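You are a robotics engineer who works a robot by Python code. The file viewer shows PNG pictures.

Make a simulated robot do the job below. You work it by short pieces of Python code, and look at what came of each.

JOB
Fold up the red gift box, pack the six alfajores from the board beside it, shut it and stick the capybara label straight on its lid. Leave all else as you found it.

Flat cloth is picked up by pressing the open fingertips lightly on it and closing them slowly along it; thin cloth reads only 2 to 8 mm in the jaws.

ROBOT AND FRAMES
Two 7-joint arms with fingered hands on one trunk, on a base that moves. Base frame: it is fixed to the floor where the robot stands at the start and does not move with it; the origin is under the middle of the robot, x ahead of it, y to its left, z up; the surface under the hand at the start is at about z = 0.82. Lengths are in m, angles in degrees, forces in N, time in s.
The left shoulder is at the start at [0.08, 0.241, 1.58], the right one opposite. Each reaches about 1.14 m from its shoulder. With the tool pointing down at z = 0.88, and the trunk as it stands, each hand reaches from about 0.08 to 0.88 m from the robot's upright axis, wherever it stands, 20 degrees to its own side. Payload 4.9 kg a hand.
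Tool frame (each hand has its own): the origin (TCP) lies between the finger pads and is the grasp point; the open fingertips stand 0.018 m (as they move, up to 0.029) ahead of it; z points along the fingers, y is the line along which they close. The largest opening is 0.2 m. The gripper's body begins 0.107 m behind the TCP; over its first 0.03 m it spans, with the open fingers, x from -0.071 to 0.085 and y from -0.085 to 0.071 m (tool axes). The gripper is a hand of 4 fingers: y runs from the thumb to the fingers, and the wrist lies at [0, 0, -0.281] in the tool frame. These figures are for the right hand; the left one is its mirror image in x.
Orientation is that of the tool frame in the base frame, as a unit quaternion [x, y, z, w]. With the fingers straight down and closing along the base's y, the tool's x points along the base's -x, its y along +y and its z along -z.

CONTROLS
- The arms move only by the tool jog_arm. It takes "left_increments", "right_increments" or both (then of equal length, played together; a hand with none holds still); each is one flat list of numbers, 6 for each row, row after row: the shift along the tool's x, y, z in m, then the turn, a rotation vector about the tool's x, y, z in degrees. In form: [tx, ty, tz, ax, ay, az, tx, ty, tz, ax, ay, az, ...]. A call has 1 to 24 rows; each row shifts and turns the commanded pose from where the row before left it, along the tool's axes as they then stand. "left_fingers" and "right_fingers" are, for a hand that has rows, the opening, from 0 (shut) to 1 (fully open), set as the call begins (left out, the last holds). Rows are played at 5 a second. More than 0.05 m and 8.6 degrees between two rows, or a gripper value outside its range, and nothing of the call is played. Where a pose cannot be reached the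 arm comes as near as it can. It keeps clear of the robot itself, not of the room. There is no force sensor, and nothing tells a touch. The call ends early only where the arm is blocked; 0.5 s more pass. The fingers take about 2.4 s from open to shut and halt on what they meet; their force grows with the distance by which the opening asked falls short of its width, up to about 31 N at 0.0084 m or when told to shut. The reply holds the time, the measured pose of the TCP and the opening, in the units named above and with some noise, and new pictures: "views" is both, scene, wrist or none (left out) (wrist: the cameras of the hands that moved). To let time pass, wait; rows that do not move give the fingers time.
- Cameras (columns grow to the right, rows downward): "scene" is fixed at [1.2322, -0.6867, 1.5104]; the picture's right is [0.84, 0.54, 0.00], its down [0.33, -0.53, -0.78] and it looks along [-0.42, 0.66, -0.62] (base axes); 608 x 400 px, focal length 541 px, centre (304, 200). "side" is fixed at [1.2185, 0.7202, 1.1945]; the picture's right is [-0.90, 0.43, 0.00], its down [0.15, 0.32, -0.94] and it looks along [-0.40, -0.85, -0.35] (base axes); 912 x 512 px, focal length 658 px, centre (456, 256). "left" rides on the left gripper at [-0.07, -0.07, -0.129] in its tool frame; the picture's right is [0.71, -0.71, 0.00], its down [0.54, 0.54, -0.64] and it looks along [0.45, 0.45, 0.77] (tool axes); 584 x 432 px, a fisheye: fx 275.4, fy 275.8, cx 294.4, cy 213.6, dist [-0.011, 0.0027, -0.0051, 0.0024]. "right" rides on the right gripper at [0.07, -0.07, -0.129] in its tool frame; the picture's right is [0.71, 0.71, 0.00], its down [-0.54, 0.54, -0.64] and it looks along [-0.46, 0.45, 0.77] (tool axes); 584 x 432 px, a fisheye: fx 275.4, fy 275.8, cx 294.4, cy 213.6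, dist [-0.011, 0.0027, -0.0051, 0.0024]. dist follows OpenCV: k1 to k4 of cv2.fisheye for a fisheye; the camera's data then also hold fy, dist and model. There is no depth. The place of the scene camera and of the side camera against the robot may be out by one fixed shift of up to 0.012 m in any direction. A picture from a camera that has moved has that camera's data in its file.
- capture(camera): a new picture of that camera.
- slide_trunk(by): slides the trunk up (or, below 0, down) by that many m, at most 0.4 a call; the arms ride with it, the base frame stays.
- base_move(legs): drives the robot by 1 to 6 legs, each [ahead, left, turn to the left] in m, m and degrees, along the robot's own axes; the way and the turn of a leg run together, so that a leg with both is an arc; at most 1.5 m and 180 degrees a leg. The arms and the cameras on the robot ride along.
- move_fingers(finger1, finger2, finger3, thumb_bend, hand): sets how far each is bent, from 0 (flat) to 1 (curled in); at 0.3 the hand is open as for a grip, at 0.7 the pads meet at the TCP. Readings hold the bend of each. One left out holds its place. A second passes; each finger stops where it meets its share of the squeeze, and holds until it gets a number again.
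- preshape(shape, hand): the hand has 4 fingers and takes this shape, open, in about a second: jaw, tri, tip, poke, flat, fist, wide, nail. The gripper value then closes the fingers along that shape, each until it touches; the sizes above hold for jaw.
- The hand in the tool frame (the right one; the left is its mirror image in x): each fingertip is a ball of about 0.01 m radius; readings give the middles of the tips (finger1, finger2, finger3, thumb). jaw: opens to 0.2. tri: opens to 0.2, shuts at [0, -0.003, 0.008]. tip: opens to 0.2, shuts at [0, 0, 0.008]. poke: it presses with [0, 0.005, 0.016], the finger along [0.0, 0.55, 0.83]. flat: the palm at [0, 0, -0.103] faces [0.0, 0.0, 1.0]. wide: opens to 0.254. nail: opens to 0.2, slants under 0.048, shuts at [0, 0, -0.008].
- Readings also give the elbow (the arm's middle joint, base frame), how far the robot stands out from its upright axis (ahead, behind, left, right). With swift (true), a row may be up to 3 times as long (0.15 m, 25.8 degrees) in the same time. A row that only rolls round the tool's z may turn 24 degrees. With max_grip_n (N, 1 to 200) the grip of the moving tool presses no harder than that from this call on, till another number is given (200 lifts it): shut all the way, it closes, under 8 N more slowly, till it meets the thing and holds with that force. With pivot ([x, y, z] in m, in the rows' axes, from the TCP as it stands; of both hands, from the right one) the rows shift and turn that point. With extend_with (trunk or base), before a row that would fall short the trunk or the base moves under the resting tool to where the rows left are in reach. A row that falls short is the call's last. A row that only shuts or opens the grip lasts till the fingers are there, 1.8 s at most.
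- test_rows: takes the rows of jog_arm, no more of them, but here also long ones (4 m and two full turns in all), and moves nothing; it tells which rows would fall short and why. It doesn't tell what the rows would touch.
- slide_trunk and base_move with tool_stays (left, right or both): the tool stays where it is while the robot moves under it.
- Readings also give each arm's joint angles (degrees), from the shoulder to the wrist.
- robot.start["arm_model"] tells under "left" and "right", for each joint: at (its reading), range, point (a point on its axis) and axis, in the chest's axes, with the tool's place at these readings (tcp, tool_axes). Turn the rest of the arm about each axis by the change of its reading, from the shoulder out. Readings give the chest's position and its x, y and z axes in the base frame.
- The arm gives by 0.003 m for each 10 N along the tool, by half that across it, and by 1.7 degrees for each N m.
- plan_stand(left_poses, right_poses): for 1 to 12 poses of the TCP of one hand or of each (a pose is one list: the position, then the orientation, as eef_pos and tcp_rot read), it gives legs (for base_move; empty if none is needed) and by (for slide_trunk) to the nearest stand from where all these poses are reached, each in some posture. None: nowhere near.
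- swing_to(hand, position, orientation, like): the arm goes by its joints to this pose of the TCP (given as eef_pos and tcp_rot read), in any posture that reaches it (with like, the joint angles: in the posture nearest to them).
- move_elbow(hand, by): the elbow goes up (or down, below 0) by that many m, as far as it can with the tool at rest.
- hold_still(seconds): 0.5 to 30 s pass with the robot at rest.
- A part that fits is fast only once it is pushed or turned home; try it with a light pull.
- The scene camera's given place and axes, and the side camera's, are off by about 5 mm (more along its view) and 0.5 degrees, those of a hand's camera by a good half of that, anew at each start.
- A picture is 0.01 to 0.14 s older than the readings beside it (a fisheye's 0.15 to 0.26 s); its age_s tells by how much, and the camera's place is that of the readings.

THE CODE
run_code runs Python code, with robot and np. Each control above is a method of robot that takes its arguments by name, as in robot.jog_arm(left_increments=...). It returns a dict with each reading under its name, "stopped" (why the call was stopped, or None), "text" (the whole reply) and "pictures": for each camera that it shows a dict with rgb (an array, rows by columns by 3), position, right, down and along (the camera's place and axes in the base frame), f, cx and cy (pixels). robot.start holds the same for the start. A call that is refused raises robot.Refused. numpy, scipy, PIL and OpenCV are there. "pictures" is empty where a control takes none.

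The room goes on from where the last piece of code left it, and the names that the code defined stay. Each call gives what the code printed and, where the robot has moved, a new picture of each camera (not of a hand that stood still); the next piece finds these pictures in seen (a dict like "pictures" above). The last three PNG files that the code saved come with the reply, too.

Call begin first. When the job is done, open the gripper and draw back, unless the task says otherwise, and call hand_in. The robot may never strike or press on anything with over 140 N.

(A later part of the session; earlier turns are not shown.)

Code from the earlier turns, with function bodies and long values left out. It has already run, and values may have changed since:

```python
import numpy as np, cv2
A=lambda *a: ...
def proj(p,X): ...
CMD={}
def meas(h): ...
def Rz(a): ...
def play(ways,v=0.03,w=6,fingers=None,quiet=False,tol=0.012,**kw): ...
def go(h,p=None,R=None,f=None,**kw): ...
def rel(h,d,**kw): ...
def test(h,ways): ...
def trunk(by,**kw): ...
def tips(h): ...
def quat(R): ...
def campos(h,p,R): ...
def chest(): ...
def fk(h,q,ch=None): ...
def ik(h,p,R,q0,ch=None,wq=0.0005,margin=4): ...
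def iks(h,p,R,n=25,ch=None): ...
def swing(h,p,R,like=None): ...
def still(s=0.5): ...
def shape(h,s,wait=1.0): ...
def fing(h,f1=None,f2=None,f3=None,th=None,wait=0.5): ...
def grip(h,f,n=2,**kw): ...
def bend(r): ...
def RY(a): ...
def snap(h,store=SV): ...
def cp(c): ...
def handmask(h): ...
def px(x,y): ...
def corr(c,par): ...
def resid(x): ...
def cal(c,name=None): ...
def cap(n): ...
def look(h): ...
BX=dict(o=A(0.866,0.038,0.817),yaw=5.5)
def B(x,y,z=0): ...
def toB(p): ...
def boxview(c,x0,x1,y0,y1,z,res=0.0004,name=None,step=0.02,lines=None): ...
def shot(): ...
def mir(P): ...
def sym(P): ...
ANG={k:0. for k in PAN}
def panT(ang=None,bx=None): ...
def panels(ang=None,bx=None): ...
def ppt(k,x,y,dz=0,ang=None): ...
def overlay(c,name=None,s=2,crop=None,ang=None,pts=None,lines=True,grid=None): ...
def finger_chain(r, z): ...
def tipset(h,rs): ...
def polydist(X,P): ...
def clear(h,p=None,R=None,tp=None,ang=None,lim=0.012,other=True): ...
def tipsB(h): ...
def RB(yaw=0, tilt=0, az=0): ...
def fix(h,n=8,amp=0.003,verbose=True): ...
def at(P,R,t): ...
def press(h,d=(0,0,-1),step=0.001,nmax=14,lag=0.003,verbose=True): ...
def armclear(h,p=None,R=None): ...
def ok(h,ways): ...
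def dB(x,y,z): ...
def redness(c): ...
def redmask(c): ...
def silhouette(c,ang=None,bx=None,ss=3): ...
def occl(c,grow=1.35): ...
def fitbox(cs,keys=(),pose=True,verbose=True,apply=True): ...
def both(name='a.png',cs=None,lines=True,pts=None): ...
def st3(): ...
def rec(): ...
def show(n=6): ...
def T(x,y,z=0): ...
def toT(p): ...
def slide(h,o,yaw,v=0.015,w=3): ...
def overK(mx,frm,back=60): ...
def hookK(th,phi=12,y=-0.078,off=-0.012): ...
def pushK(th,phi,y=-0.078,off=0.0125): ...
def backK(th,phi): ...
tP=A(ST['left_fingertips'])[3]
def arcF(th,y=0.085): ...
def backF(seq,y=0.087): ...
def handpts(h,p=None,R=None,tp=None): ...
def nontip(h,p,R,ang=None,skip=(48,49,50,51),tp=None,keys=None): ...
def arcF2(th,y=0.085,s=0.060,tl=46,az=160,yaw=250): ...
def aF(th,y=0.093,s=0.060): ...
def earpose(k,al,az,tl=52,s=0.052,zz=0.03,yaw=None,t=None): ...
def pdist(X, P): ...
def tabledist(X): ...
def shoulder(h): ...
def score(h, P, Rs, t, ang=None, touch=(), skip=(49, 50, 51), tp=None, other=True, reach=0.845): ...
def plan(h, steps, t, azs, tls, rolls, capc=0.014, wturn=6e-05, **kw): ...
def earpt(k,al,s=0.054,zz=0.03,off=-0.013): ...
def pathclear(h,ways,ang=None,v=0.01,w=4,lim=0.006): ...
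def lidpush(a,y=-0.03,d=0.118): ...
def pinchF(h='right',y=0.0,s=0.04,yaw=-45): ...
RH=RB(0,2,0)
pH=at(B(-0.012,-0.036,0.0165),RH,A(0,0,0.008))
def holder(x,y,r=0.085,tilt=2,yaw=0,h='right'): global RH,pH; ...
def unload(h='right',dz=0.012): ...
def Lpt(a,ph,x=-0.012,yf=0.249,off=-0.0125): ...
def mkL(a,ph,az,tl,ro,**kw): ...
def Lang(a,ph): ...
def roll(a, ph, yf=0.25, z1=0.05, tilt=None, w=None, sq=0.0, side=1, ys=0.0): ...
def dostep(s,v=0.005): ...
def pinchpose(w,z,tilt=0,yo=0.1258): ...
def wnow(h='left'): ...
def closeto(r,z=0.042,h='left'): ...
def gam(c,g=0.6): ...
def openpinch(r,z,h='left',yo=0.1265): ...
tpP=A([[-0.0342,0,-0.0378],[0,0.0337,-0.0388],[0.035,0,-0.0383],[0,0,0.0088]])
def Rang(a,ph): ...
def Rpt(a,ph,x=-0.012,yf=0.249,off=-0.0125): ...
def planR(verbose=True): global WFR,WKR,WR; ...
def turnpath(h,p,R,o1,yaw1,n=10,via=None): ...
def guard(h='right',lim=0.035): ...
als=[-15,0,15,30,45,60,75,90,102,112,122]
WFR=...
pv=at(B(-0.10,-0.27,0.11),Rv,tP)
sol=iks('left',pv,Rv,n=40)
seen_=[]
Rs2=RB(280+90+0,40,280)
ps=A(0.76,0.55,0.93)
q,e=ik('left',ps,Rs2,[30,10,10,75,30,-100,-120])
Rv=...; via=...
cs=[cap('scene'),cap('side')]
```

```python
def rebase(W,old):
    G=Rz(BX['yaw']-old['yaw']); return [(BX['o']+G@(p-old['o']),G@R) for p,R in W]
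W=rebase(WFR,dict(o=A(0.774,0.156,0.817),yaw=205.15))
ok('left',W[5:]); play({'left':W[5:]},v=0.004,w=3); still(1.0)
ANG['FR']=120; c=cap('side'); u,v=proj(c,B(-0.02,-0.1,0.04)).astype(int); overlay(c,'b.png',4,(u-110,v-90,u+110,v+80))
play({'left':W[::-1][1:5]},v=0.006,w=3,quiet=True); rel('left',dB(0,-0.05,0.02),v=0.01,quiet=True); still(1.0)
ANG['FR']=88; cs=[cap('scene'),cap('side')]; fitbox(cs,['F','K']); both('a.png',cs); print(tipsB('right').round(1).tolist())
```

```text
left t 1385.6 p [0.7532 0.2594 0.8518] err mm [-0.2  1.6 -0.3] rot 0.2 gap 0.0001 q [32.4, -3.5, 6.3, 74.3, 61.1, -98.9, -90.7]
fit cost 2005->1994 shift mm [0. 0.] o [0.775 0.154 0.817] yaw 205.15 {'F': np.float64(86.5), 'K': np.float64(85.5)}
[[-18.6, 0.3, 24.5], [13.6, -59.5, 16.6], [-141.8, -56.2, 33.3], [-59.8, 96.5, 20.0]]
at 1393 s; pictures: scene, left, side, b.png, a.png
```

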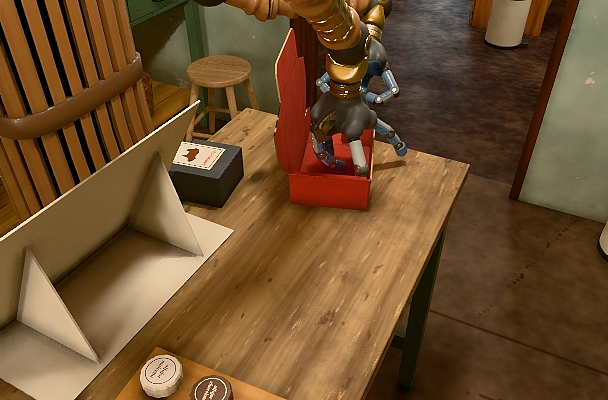

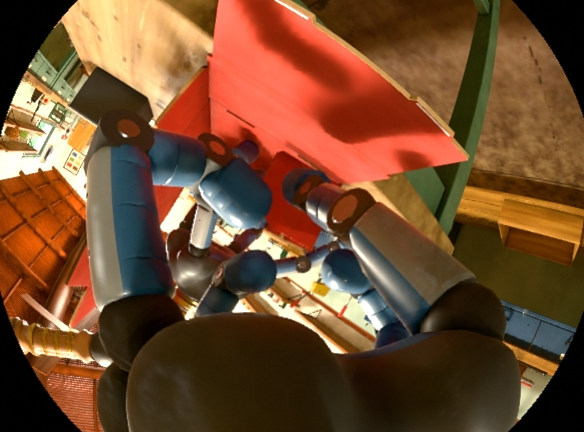

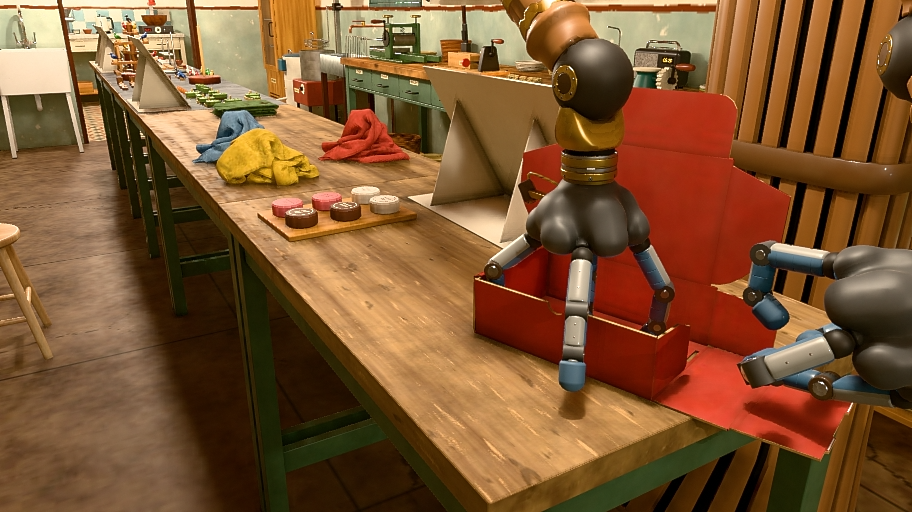

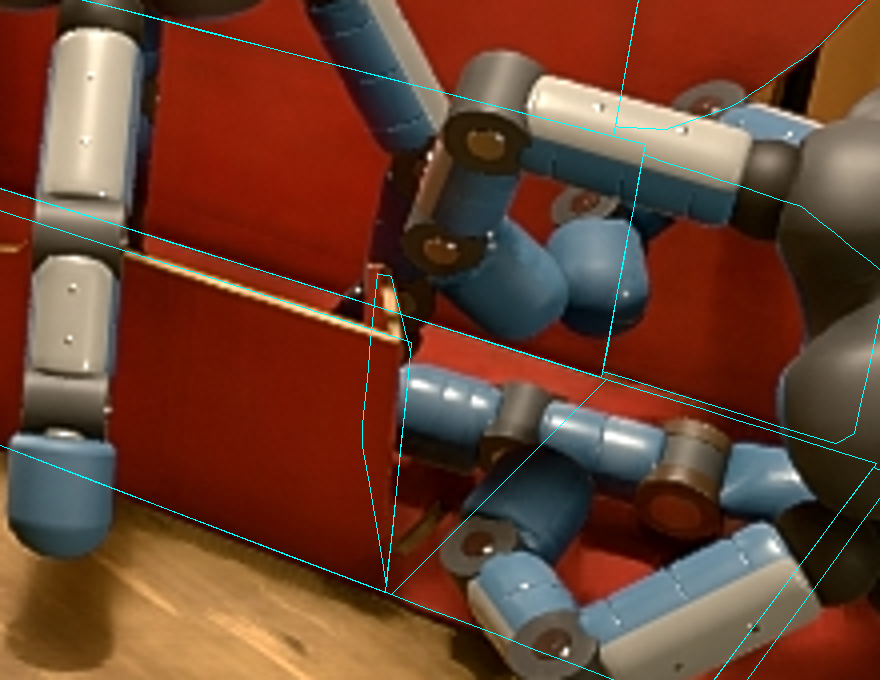

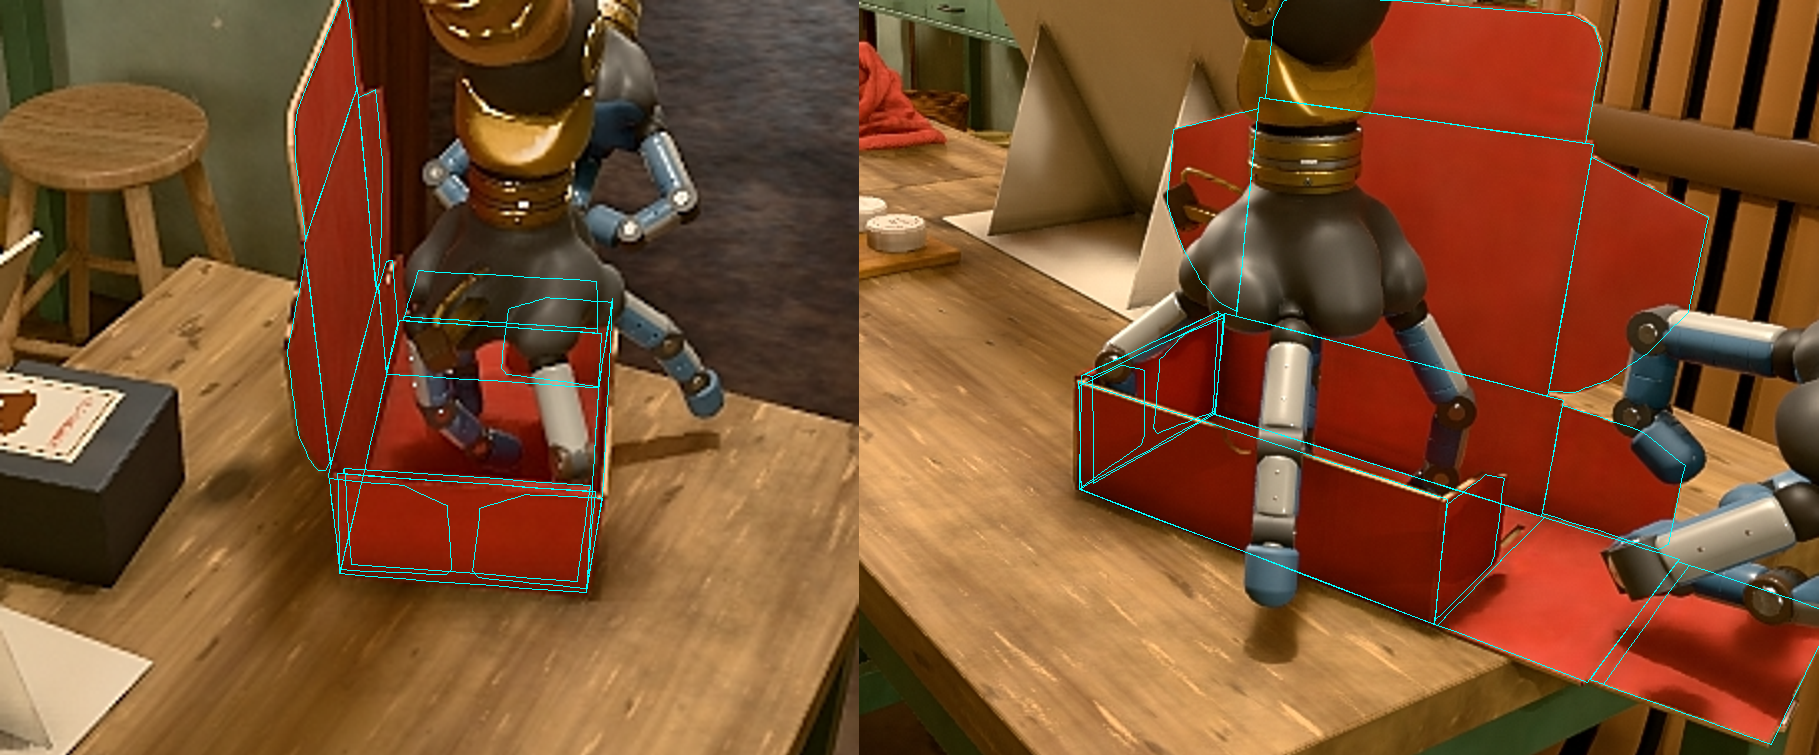

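```python
ANG['FR']=87
def unload(h='right',dz=0.012):
    p0=meas(h)[0]; go(h,A(CMD[h][0][0],CMD[h][0][1],p0[2]+0.002),v=0.0015,tol=0.02,quiet=True); still(0.5); go(h,CMD[h][0]+A(0,0,dz-0.002),v=0.005,tol=0.02,quiet=True); still(0.5)
unload(); fing('right',f2=bend(0.07),th=bend(0.07),wait=1.0)
cs=[cap('scene'),cap('side')]; fitbox(cs,['K'])
holder(-0.03,0.008,tilt=0,yaw=180); print(pathclear('right',[(pH+A(0,0,0.012),RH)],lim=0.008),clear('right',pH,RH,ang={'KR':122},other=False))
go('right',pH+A(0,0,0.012),RH,v=0.008,w=4,quiet=True); go('right',pH+A(0,0,0.003),v=0.004,quiet=True)
press('right',step=0.0015,nmax=9,lag=0.005); guard()
cs=[cap('scene'),cap('side')]; fitbox(cs,['K','lid']); BXp=dict(BX)
kw=dict(tp=tpP,capc=0.015,reach=0.845)
WKR=plan('left',[(earpt('KR',a,s=np.interp(a,[0,45],[0.06,0.054]),zz=0.025),{'KR':max(a,0),'FR':87 if a<100 else 100},('KR',)) for a in als],tP,range(250,341,10),[42,50,58,66],[-20,-5,10,25,40],**kw)
R0=WKR[0][1]; Rv=RB(280+90+25,52,280)
via=[(at(B(0.0,-0.25,0.06),Rv,tP),Rv),(at(B(0.115,-0.235,0.045),Rv,tP),Rv)]
print(pathclear('left',via+[WKR[0]],lim=0.01)); test('left',via+WKR)
for (p,R),a in zip(WKR,als): print(a,clear('left',p,R,ang={'KR':max(a,0)},lim=0.015))
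```

```text
fit cost 3058->2113 shift mm [ 1. -4.] o [0.776 0.15  0.817] yaw 203.95 {'K': np.float64(85.5)}
{'Lr': (2.4, 6, 7), 'Li': (2.4, 6, 7), 'L': (7.2, 6, 7)} {'base': (3.2, 51), 'FL': (5.1, 44), 'L': (3.9, 44), 'Lr': (-2.1, 44), 'Li': (-2.1, 44), 'table': (4.7, 51)}
right lags [2.  2.2 2.8 2.2 6.1 6.6] tips [[-33.4, 6.7, 26.6], [-29.4, -63.5, 18.3], [-169.0, 7.3, 34.3], [-30.0, 75.9, 16.8]]
fit cost 2263->2144 shift mm [2. 0.] o [0.778 0.15  0.817] yaw 204.25 {'K': np.float64(85.0), 'lid': np.float64(0.25)}
0 (320, 50, 25) 12.6 | 1 (320, 50, 25) 13.9 | 2 (310, 50, 25) 12.6 | 3 (300, 50, 25) 13.5 | 4 (290, 50, 25) 14.6 | 5 (290, 50, 10) 14.9 | 6 (280, 50, 10) 15.6 | 7 (270, 50, 10) 15.9 | 8 (270, 58, -5) 13.2 | 9 (270, 58, -5) 10.5 | 10 (270, 66, -5) 2.9 | 
{}
every row is in reach
left fingertips at the last pose, as now bent (base frame): [[0.668, 0.252, 0.864], [0.701, 0.252, 0.899], [0.73, 0.278, 0.87], [0.716, 0.227, 0.848]]
-15 {'DR': (14.7, 18), 'table': (12.9, 48)}
0 {'KR': (0.9, 51), 'table': (14.2, 48)}
15 {'KR': (0.9, 51), 'R': (14.4, 51)}
30 {'KR': (0.9, 51)}
45 {'KR': (0.9, 51)}
60 {'KR': (1.0, 51)}
75 {'KR': (1.0, 51), 'hand': 44.3}
90 {'KR': (1.0, 51), 'hand': 31.0}
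102 {'FR': (14.3, 35), 'KR': (1.1, 51), 'R': (15.0, 48), 'hand': 34.9}
112 {'K': (12.0, 9), 'FR': (4.6, 35), 'KR': (1.1, 51), 'R': (14.9, 48), 'hand': 25.8}
122 {'base': (11.9, 48), 'K': (4.3, 9), 'FR': (-1.8, 35), 'KR': (1.2, 51), 'R': (10.8, 44), 'Ri': (7.6, 64), 'table': (-3.4, 64), 'hand': 22.2}
at 1408 s; pictures: scene, right, side
```

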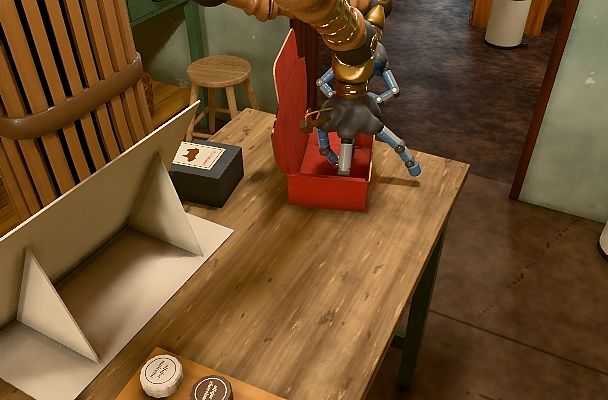

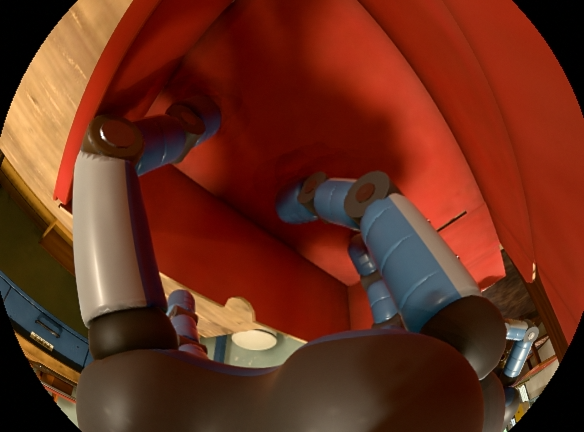

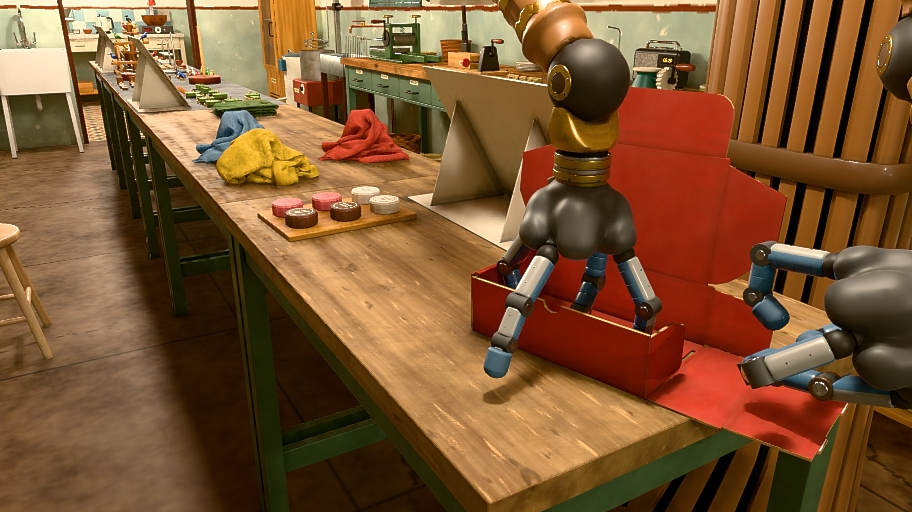

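```python
R=RB(270+90+5,60,270); WKR[-1]=(at(earpt('KR',122,s=0.054,zz=0.025),R,tP),R); print(clear('left',*WKR[-1],ang={'KR':122},lim=0.015))
play({'left':via+[WKR[0]]},v=0.015,w=4,quiet=True)
play({'left':WKR[1:5]},v=0.004,w=3); still(0.5)
ANG['KR']=45; cs=[cap('scene'),cap('side')]; fitbox(cs,['K','DR'])
if np.linalg.norm(BX['o']-BXp['o'])<0.006 and abs(BX['yaw']-BXp['yaw'])<2:
    W=rebase(WKR,BXp); ok('left',W[5:]); play({'left':W[5:]},v=0.004,w=3); still(1.0)
    ANG['KR']=120; c=cap('side'); u,v=proj(c,B(0.02,-0.1,0.04)).astype(int); overlay(c,'b.png',4,(u-110,v-90,u+110,v+80))
    play({'left':W[::-1][1:5]},v=0.006,w=3,quiet=True); rel('left',dB(0,-0.06,0.015),v=0.01,quiet=True); still(1.0)
    ANG['KR']=88; cs=[cap('scene'),cap('side')]; fitbox(cs,['F','K','lid','DR'])
both('a.png',cs); print(tipsB('right').round(1).tolist())
```

```text
{'base': (14.1, 48), 'K': (-1.7, 9), 'FR': (0.5, 35), 'KR': (-1.7, 9), 'R': (14.0, 48), 'lid': (14.6, 9), 'DR': (12.0, 9), 'hand': 26.3}
left t 1421.9 p [0.6649 0.2806 0.8523] err mm [ 0.7 -0.6  0.2] rot 0.4 gap 0.0001 q [-9.2, -29.9, 30.2, 100.0, 68.2, -67.4, -67.3]
fit cost 2138->1601 shift mm [ 0. -3.] o [0.778 0.147 0.817] yaw 204.25 {'K': np.float64(85.0), 'DR': np.float64(-3.0)}
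left t 1428.4 p [0.7142 0.2307 0.851 ] err mm [ 0.6  0.  -1.9] rot 0.2 gap 0.0001 q [-23.2, -17.7, 41.7, 85.8, 72.8, -83.2, -101.2]
fit cost 1747->1722 shift mm [0.5 0. ] o [0.7785 0.147  0.817 ] yaw 204.25 {'F': np.float64(87.0), 'K': np.float64(83.5), 'lid': np.float64(2.25), 'DR': np.float64(-3.5)}
[[-32.7, 2.9, 27.1], [-29.3, -66.6, 17.7], [-168.2, 4.4, 35.3], [-29.1, 82.1, 16.2]]
at 1436 s; pictures: scene, right, left, side, b.png, a.png
```

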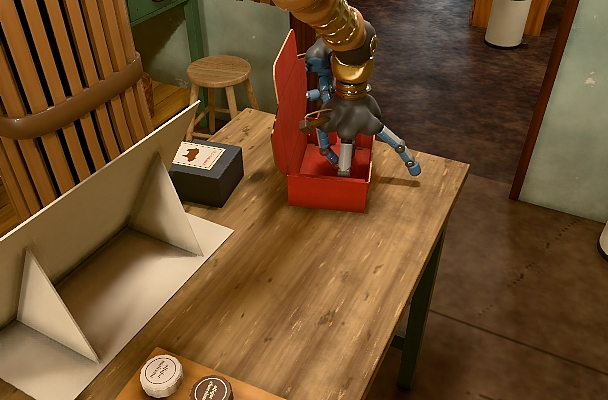

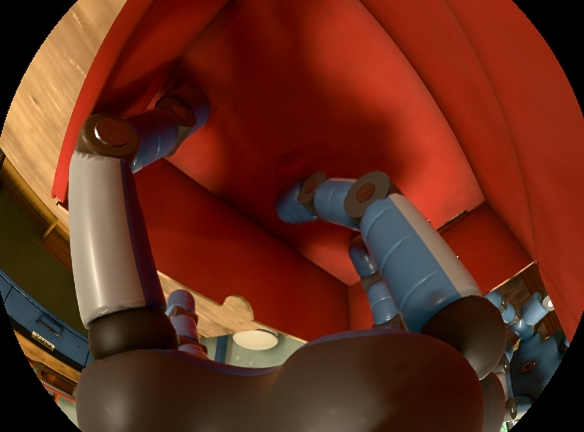

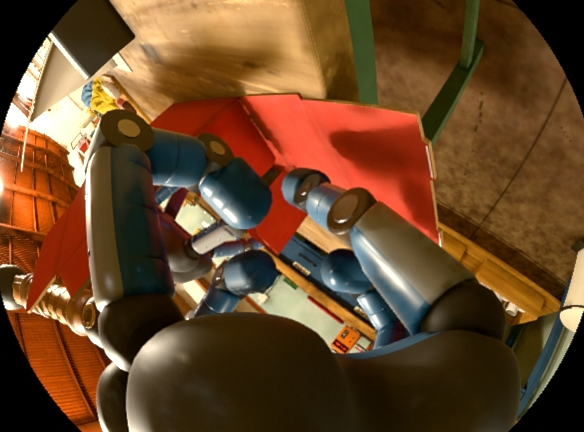

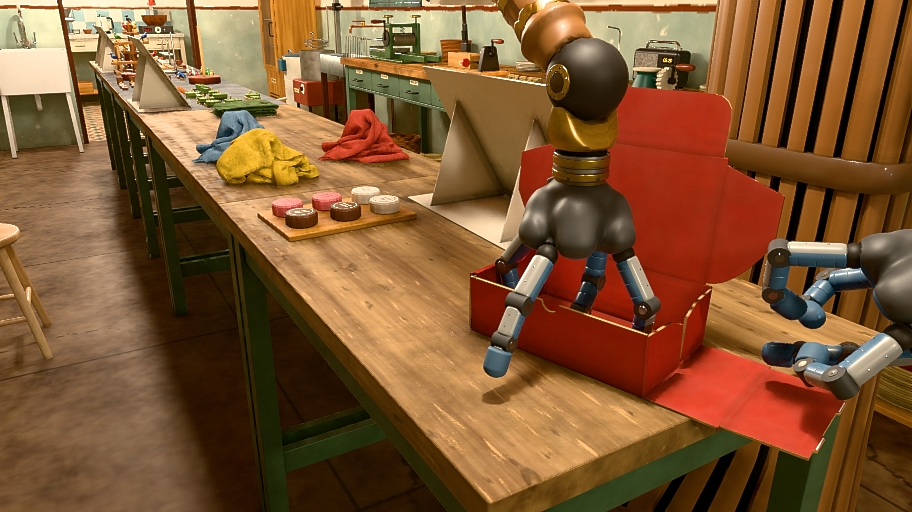

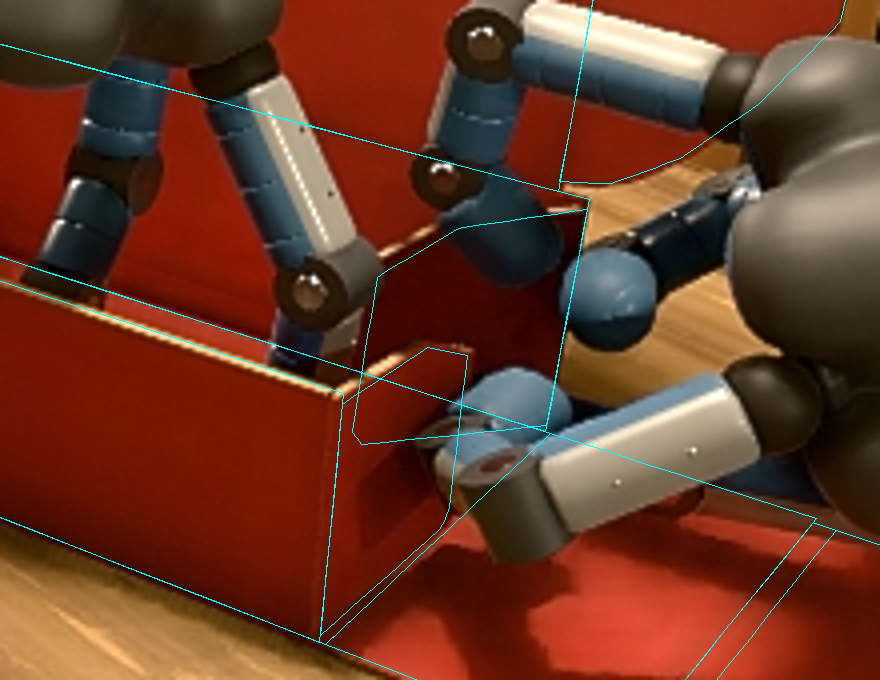

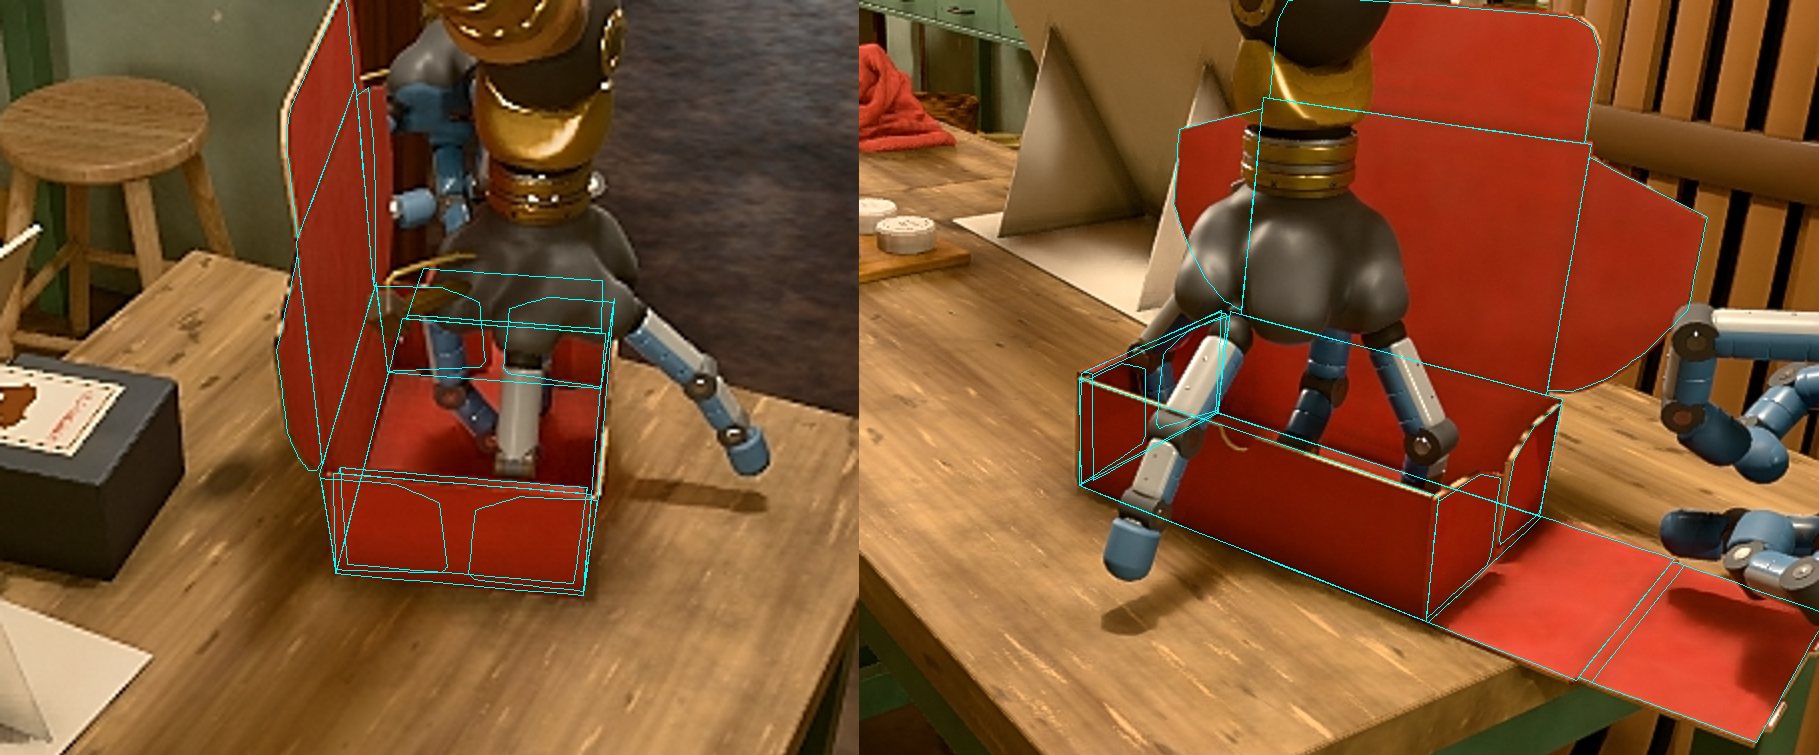

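```python
ANG.update(K=84.5,lid=1,DR=0,F=86.5)
unload(); fing('right',f2=bend(0.07),th=bend(0.065),wait=0.5)
go('right',CMD['right'][0]+A(0,0,0.085),v=0.015,quiet=True)
cs=[cap('scene'),cap('side')]; fitbox(cs,['K'])
holder(-0.02,0.082,tilt=0,yaw=180)
go('right',pH+A(0,0,0.097),RH,v=0.02,quiet=True); fing('right',f2=bend(0.082),th=bend(0.06),wait=1.0)
print(pathclear('right',[(pH+A(0,0,0.003),RH)],lim=0.008),armclear('right',pH,RH))
go('right',pH+A(0,0,0.02),v=0.015,quiet=True); go('right',pH+A(0,0,0.003),v=0.005,quiet=True)
press('right',step=0.001,nmax=9,lag=0.003); guard()
cs=[cap('scene'),cap('side')]; fitbox(cs,['K']); 
r_th=0.1275-toB(meas('right')[0])[1]; fing('right',th=bend(r_th),wait=0.5); print(tipsB('right').round(1).tolist())
sq=[(0,0),(12,6),(25,14),(40,16),(55,16),(70,16),(82,16),(90,18),(90,35),(90,55),(90,75),(90,90),(90,102)]
st=[(B(-0.012,-0.25,-0.022),{},('Ri',))]+[(Rpt(a,ph),Rang(a,ph),('Ri',)) for a,ph in sq]
WR=plan('left',st,tP,range(230,291,10),[20,30,40,50,58],[0,15,30,45],skip=(47,48,49,50,51),tp=tpP,capc=0.013,reach=0.845); BXp=dict(BX)
R0=WR[0][1]; via=[(at(B(-0.012,-0.31,0.05),R0,tP),R0),(at(B(-0.012,-0.305,-0.022),R0,tP),R0)]
print(pathclear('left',via+WR[:1])); test('left',via+WR); both('a.png',cs)
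```

```text
fit cost 2248->2227 shift mm [0.  0.5] o [0.7785 0.1475 0.817 ] yaw 204.10 {'K': np.float64(84.5)}
{'base': (7.3, 9, 10), 'table': (7.9, 9, 10)} {'q': [6.0, 67.0, -128.0, 79.0, 69.0, -51.0, -20.0], 'e': np.float64(0.0), 'card': 0.153, 'elbow': [0.81, -0.23, 1.39]}
right lags [0.1 1.5 1.  1.3 1.7 2.  2.9 2.5] tips [[-21.3, 79.2, 23.5], [-19.1, -2.0, 16.0], [-156.8, 79.5, 31.8], [-18.6, 140.1, 12.4]]
fit cost 1702->1702 shift mm [0. 0.] o [0.7785 0.1475 0.817 ] yaw 204.10 {'K': np.float64(84.5)}
[[-21.8, 80.6, 26.2], [-18.3, -0.6, 16.8], [-157.3, 81.9, 34.4], [-18.7, 123.9, 14.9]]
0 (250, 50, 45) 12.8 | 1 (250, 50, 45) 9.4 | 2 (250, 50, 45) 14.5 | 3 (250, 50, 45) 16.5 | 4 (240, 40, 45) 16.4 | 5 (240, 30, 45) 16.5 | 6 (240, 30, 45) 21.2 | 7 (240, 30, 45) 24.0 | 8 (240, 30, 45) 24.1 | 9 (240, 30, 45) 22.3 | 10 (240, 30, 45) 21.5 | 11 (240, 30, 45) 17.1 | 12 (240, 30, 45) 10.9 | 13 (250, 30, 30) 6.3 | 
{'table': (-45.5, 19, 26), 'Ri': (3.9, 25, 26)}
every row is in reach
left fingertips at the last pose, as now bent (base frame): [[0.738, 0.208, 0.946], [0.785, 0.201, 0.954], [0.794, 0.241, 0.93], [0.768, 0.202, 0.898]]
at 1459 s; pictures: scene, right, side, a.png
```

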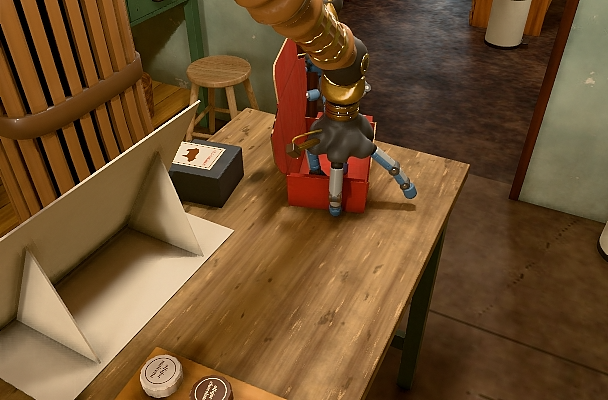

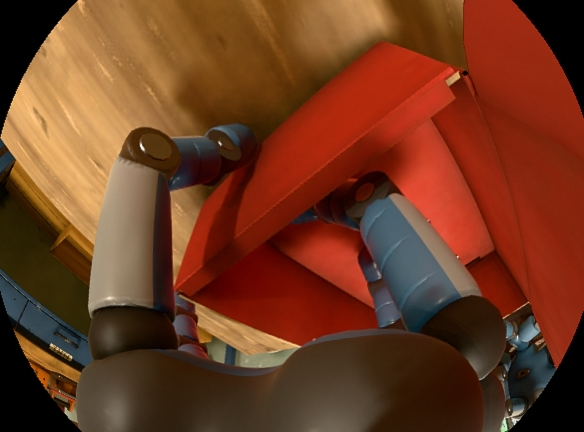

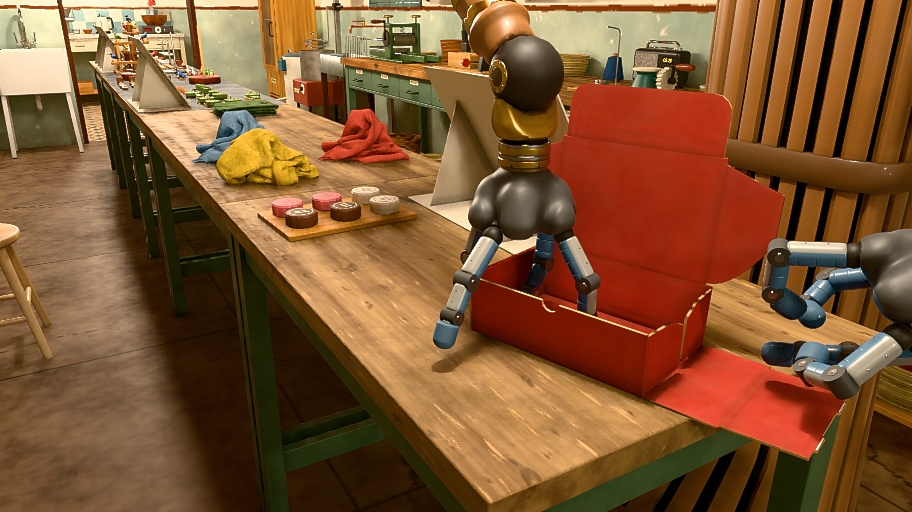

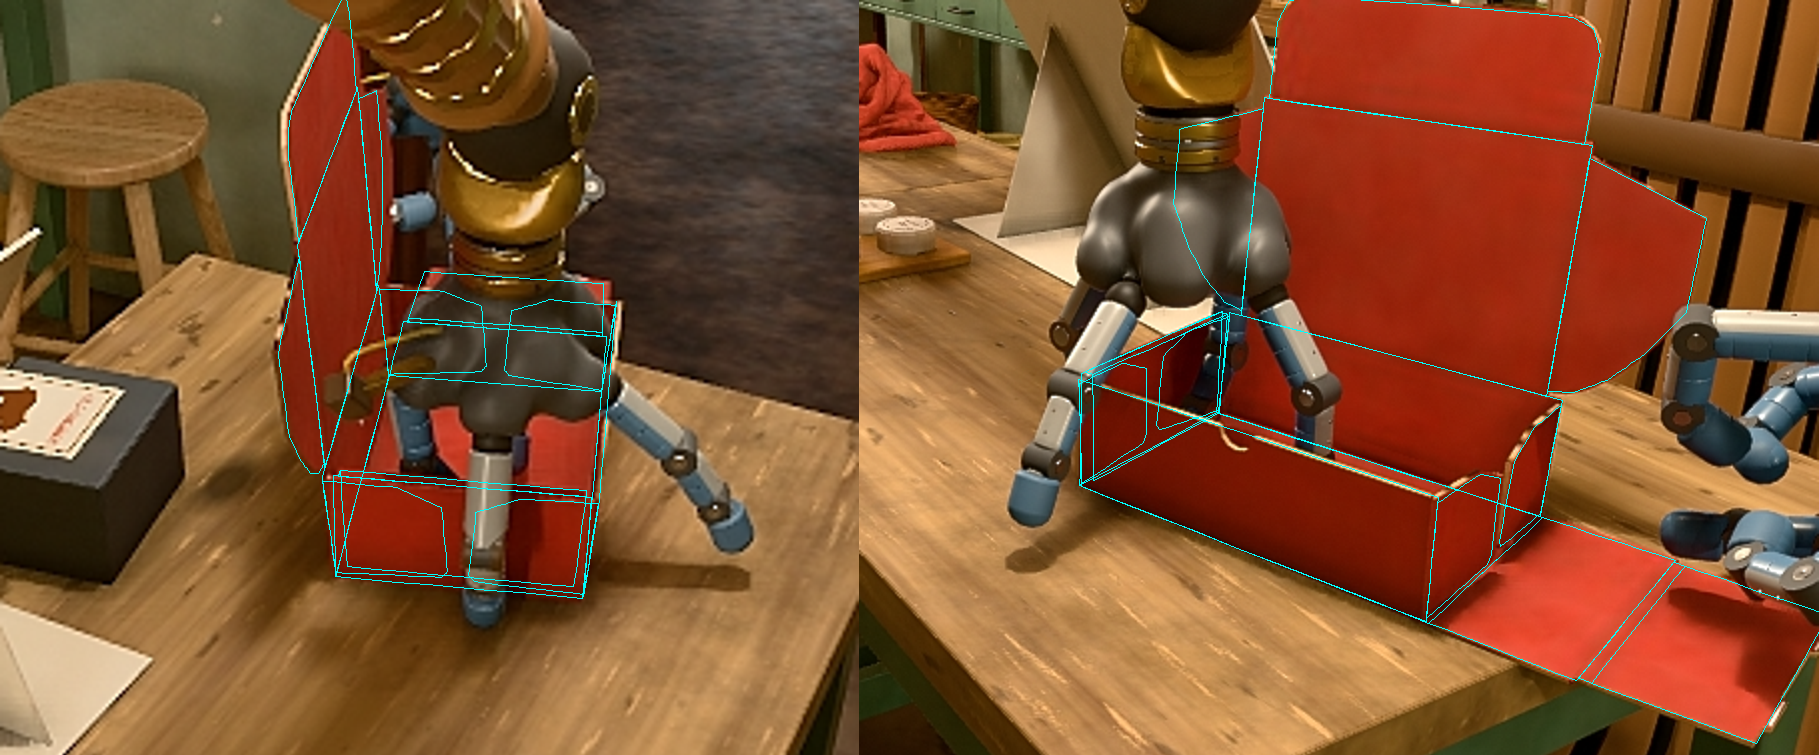

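```python
for p,R in via+WR[:2]:
    X,r=handpts('left',p,R); print(round(float((tabledist(X)-r).min()),3),end=' ')
play({'left':via+WR[:1]},v=0.012,w=4,quiet=True)
play({'left':WR[1:7]},v=0.007,w=3,quiet=True); still(0.5)
ANG.update(Rang(70,16)); cs=[cap('scene'),cap('side')]; fitbox(cs,['R','Rr','K'])
if np.linalg.norm(BX['o']-BXp['o'])<0.006 and abs(BX['yaw']-BXp['yaw'])<2 and abs(ANG['R']-70)<8:
    W=rebase(WR,BXp); play({'left':W[7:9]},v=0.006,w=3); still(0.5)
    ANG.update(Rang(89,18)); cs=[cap('scene'),cap('side')]; fitbox(cs,['R','Rr','K'])
both('a.png',cs)
```

```text
0.121 0.106 0.054 0.053 fit cost 2708->2475 shift mm [-0.5  3. ] o [0.778  0.1505 0.817 ] yaw 203.20 {'R': np.float64(71.0), 'Rr': np.float64(23.32), 'K': np.float64(84.5)}
left t 1474.2 p [0.7455 0.2594 0.9626] err mm [-1.4  0.4  0.6] rot 0.2 gap 0.0001 q [-75.7, -24.5, 73.9, 107.2, 54.1, -100.3, -45.1]
fit cost 1552->1464 shift mm [ 0. -1.] o [0.778  0.1495 0.817 ] yaw 203.80 {'R': np.float64(89.5), 'Rr': np.float64(13.86), 'K': np.float64(84.5)}
at 1475 s; pictures: scene, left, side, a.png
```

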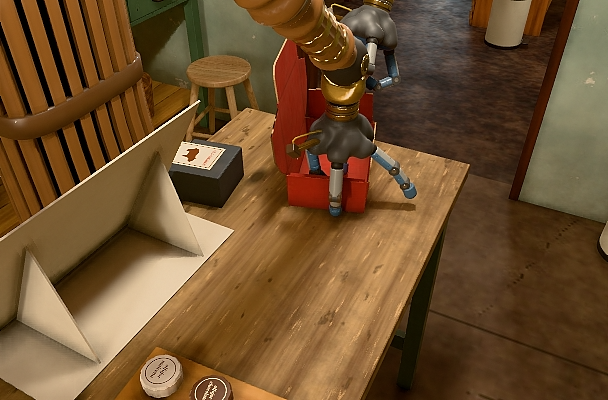

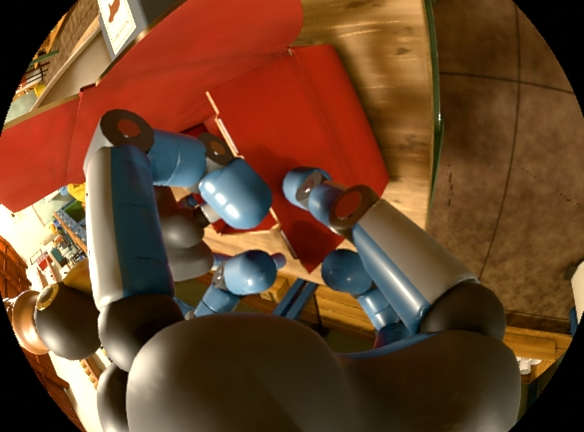

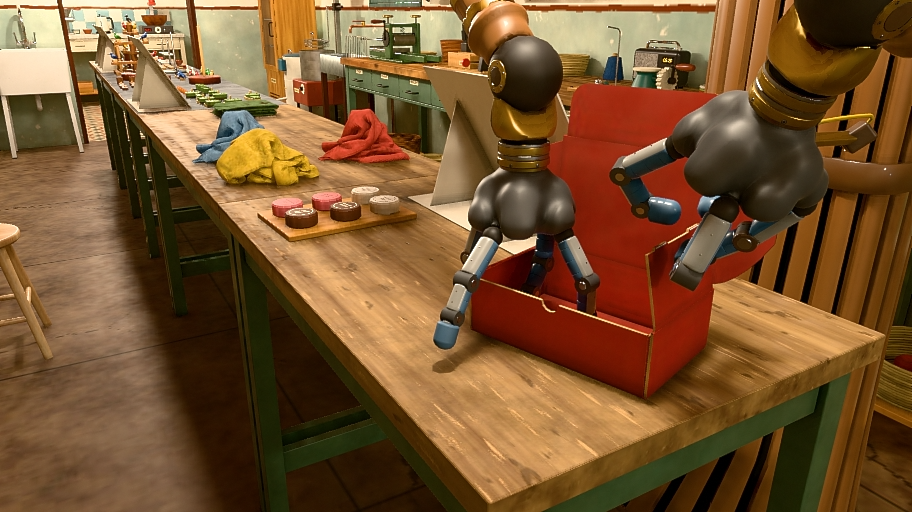

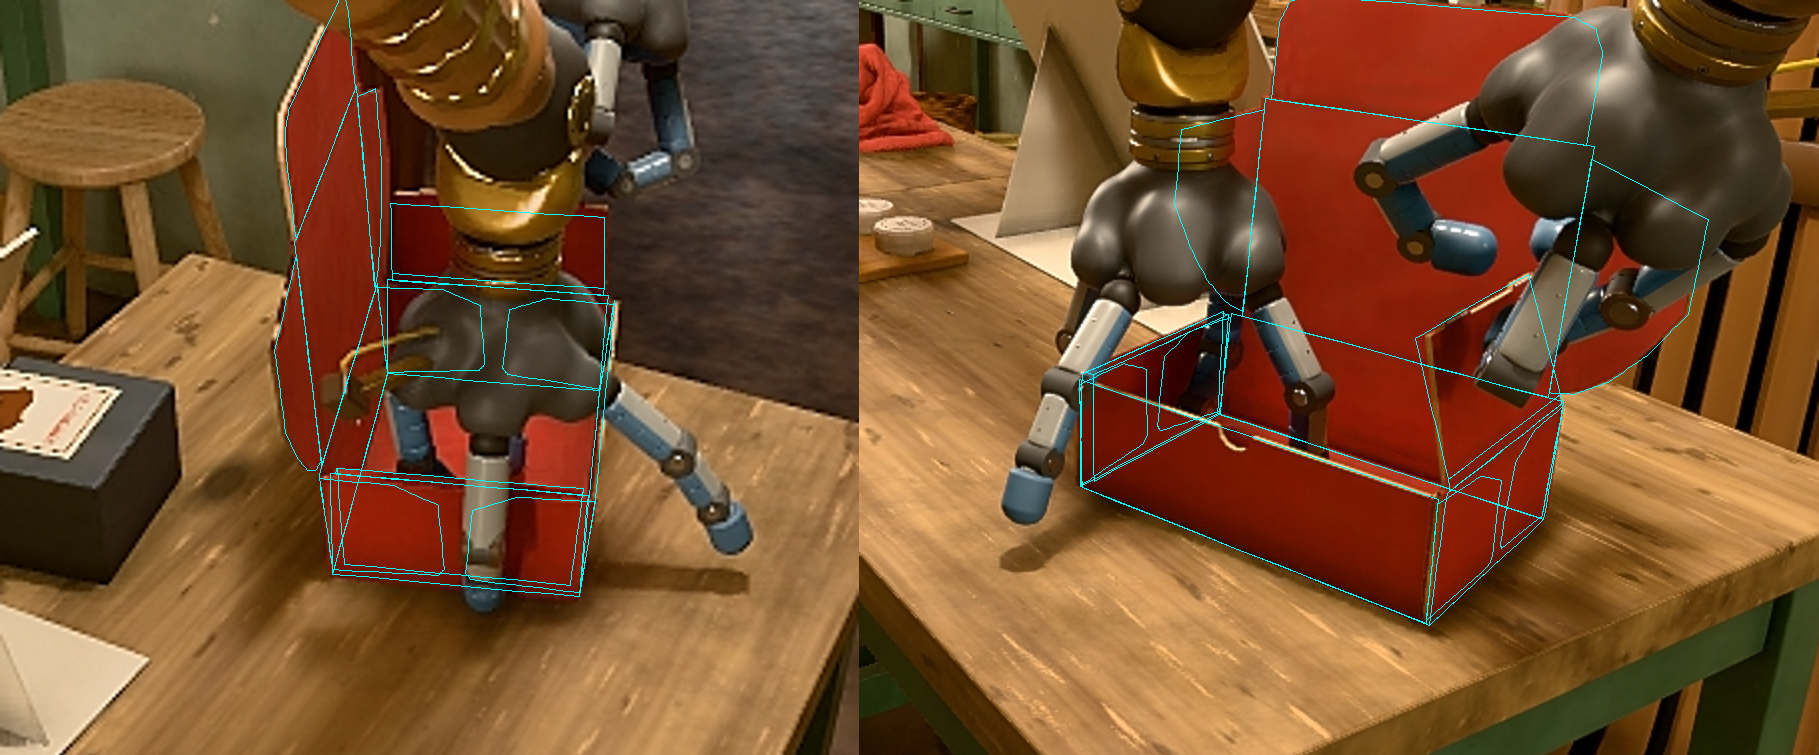

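```python
import time, inspect
import os
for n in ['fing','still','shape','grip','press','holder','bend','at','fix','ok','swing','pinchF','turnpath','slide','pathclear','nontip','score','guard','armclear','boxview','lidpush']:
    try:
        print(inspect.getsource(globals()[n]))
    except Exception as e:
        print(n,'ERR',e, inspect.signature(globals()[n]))
cs=both('a.png')
print(BX,ANG); print(tipsB('left'),tipsB('right'))
```

```text
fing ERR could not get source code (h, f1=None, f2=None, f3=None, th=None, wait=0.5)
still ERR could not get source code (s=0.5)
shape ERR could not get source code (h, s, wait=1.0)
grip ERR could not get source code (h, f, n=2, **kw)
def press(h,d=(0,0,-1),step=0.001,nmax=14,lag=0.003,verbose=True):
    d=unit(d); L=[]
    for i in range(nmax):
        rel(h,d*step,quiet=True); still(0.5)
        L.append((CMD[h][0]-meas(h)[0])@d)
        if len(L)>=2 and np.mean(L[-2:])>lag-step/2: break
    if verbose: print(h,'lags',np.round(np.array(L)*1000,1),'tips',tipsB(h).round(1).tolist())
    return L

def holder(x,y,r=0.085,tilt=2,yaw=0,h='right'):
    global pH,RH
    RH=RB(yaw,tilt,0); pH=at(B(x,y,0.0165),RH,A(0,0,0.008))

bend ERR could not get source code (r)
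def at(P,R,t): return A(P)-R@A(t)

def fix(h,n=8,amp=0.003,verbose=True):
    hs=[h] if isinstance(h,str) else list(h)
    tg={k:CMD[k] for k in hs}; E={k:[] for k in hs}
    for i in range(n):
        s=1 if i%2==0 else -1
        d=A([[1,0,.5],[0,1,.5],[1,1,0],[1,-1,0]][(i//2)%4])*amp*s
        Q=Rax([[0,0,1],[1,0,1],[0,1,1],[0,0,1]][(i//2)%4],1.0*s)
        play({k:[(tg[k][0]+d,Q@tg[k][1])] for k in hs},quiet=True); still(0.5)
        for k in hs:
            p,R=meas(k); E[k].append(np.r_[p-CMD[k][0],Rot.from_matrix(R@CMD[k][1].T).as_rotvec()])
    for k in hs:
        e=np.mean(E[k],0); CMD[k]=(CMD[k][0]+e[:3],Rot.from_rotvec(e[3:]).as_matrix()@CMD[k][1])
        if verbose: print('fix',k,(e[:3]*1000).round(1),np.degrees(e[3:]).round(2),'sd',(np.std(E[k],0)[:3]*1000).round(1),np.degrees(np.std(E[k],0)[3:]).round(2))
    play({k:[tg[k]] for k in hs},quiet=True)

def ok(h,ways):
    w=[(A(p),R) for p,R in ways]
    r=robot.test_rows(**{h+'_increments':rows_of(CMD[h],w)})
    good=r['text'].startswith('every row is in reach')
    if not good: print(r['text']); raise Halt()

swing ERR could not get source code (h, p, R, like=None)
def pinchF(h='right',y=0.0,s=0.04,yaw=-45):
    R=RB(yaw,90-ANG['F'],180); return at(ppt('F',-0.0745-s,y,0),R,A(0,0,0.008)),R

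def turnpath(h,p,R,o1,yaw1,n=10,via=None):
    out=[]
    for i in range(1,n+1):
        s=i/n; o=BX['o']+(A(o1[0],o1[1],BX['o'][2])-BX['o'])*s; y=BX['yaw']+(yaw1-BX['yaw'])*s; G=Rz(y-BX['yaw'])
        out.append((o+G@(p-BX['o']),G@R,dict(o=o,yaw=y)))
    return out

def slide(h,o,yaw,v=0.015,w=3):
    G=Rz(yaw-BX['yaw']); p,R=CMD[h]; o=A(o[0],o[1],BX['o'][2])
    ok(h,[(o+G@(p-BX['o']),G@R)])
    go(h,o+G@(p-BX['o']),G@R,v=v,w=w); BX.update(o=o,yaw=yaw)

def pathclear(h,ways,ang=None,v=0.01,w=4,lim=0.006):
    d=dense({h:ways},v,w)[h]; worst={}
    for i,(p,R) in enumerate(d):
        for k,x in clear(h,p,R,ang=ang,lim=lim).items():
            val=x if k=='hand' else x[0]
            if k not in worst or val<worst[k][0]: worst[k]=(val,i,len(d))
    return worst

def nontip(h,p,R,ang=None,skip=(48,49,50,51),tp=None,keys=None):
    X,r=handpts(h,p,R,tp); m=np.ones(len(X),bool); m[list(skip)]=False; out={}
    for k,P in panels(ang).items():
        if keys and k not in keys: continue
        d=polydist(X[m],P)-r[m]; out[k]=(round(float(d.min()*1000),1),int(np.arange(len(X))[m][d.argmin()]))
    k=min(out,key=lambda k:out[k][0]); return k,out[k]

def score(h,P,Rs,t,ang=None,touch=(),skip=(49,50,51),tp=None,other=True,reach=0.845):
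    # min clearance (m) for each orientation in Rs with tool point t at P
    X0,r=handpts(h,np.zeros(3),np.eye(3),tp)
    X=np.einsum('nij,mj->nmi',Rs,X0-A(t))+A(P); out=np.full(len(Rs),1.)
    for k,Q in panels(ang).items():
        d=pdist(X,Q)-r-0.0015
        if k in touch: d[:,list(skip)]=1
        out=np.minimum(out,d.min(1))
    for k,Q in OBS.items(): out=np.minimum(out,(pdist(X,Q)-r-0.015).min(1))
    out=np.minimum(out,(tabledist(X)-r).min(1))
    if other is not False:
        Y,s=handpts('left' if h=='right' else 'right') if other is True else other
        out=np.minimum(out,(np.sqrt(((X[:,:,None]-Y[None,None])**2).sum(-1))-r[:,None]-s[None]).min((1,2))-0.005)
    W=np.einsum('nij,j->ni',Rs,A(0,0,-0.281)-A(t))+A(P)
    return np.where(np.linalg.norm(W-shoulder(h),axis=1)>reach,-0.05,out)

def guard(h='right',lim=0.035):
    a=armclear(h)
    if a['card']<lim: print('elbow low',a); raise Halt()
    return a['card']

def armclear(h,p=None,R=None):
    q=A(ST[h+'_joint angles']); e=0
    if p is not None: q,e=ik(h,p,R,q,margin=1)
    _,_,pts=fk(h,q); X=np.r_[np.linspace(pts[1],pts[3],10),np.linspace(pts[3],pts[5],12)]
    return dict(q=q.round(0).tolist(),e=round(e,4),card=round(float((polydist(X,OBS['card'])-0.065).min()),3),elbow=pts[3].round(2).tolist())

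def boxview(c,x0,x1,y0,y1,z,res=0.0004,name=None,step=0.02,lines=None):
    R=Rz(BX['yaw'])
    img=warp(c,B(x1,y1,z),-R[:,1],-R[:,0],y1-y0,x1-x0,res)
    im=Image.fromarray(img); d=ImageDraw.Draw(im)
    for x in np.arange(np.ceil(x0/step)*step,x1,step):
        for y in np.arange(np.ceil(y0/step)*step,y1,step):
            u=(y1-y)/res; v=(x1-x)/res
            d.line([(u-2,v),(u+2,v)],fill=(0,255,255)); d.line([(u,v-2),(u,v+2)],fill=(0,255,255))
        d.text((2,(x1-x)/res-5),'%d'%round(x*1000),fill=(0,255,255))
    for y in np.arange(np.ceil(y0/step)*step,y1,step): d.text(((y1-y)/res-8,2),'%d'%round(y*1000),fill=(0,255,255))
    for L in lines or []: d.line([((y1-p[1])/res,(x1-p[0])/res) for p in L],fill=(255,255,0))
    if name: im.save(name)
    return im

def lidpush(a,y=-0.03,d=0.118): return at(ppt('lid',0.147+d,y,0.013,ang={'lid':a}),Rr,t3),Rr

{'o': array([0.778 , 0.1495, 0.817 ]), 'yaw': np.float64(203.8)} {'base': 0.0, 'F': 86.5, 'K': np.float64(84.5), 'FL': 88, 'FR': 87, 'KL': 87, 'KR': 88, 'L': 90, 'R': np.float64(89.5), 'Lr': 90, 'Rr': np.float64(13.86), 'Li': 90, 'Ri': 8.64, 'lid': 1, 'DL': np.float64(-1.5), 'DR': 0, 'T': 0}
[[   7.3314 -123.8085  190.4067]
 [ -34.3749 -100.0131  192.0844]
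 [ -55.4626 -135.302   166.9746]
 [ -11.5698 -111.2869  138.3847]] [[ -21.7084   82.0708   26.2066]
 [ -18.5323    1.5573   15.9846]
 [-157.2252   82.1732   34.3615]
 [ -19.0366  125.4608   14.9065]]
at 1475 s; pictures: a.png
```

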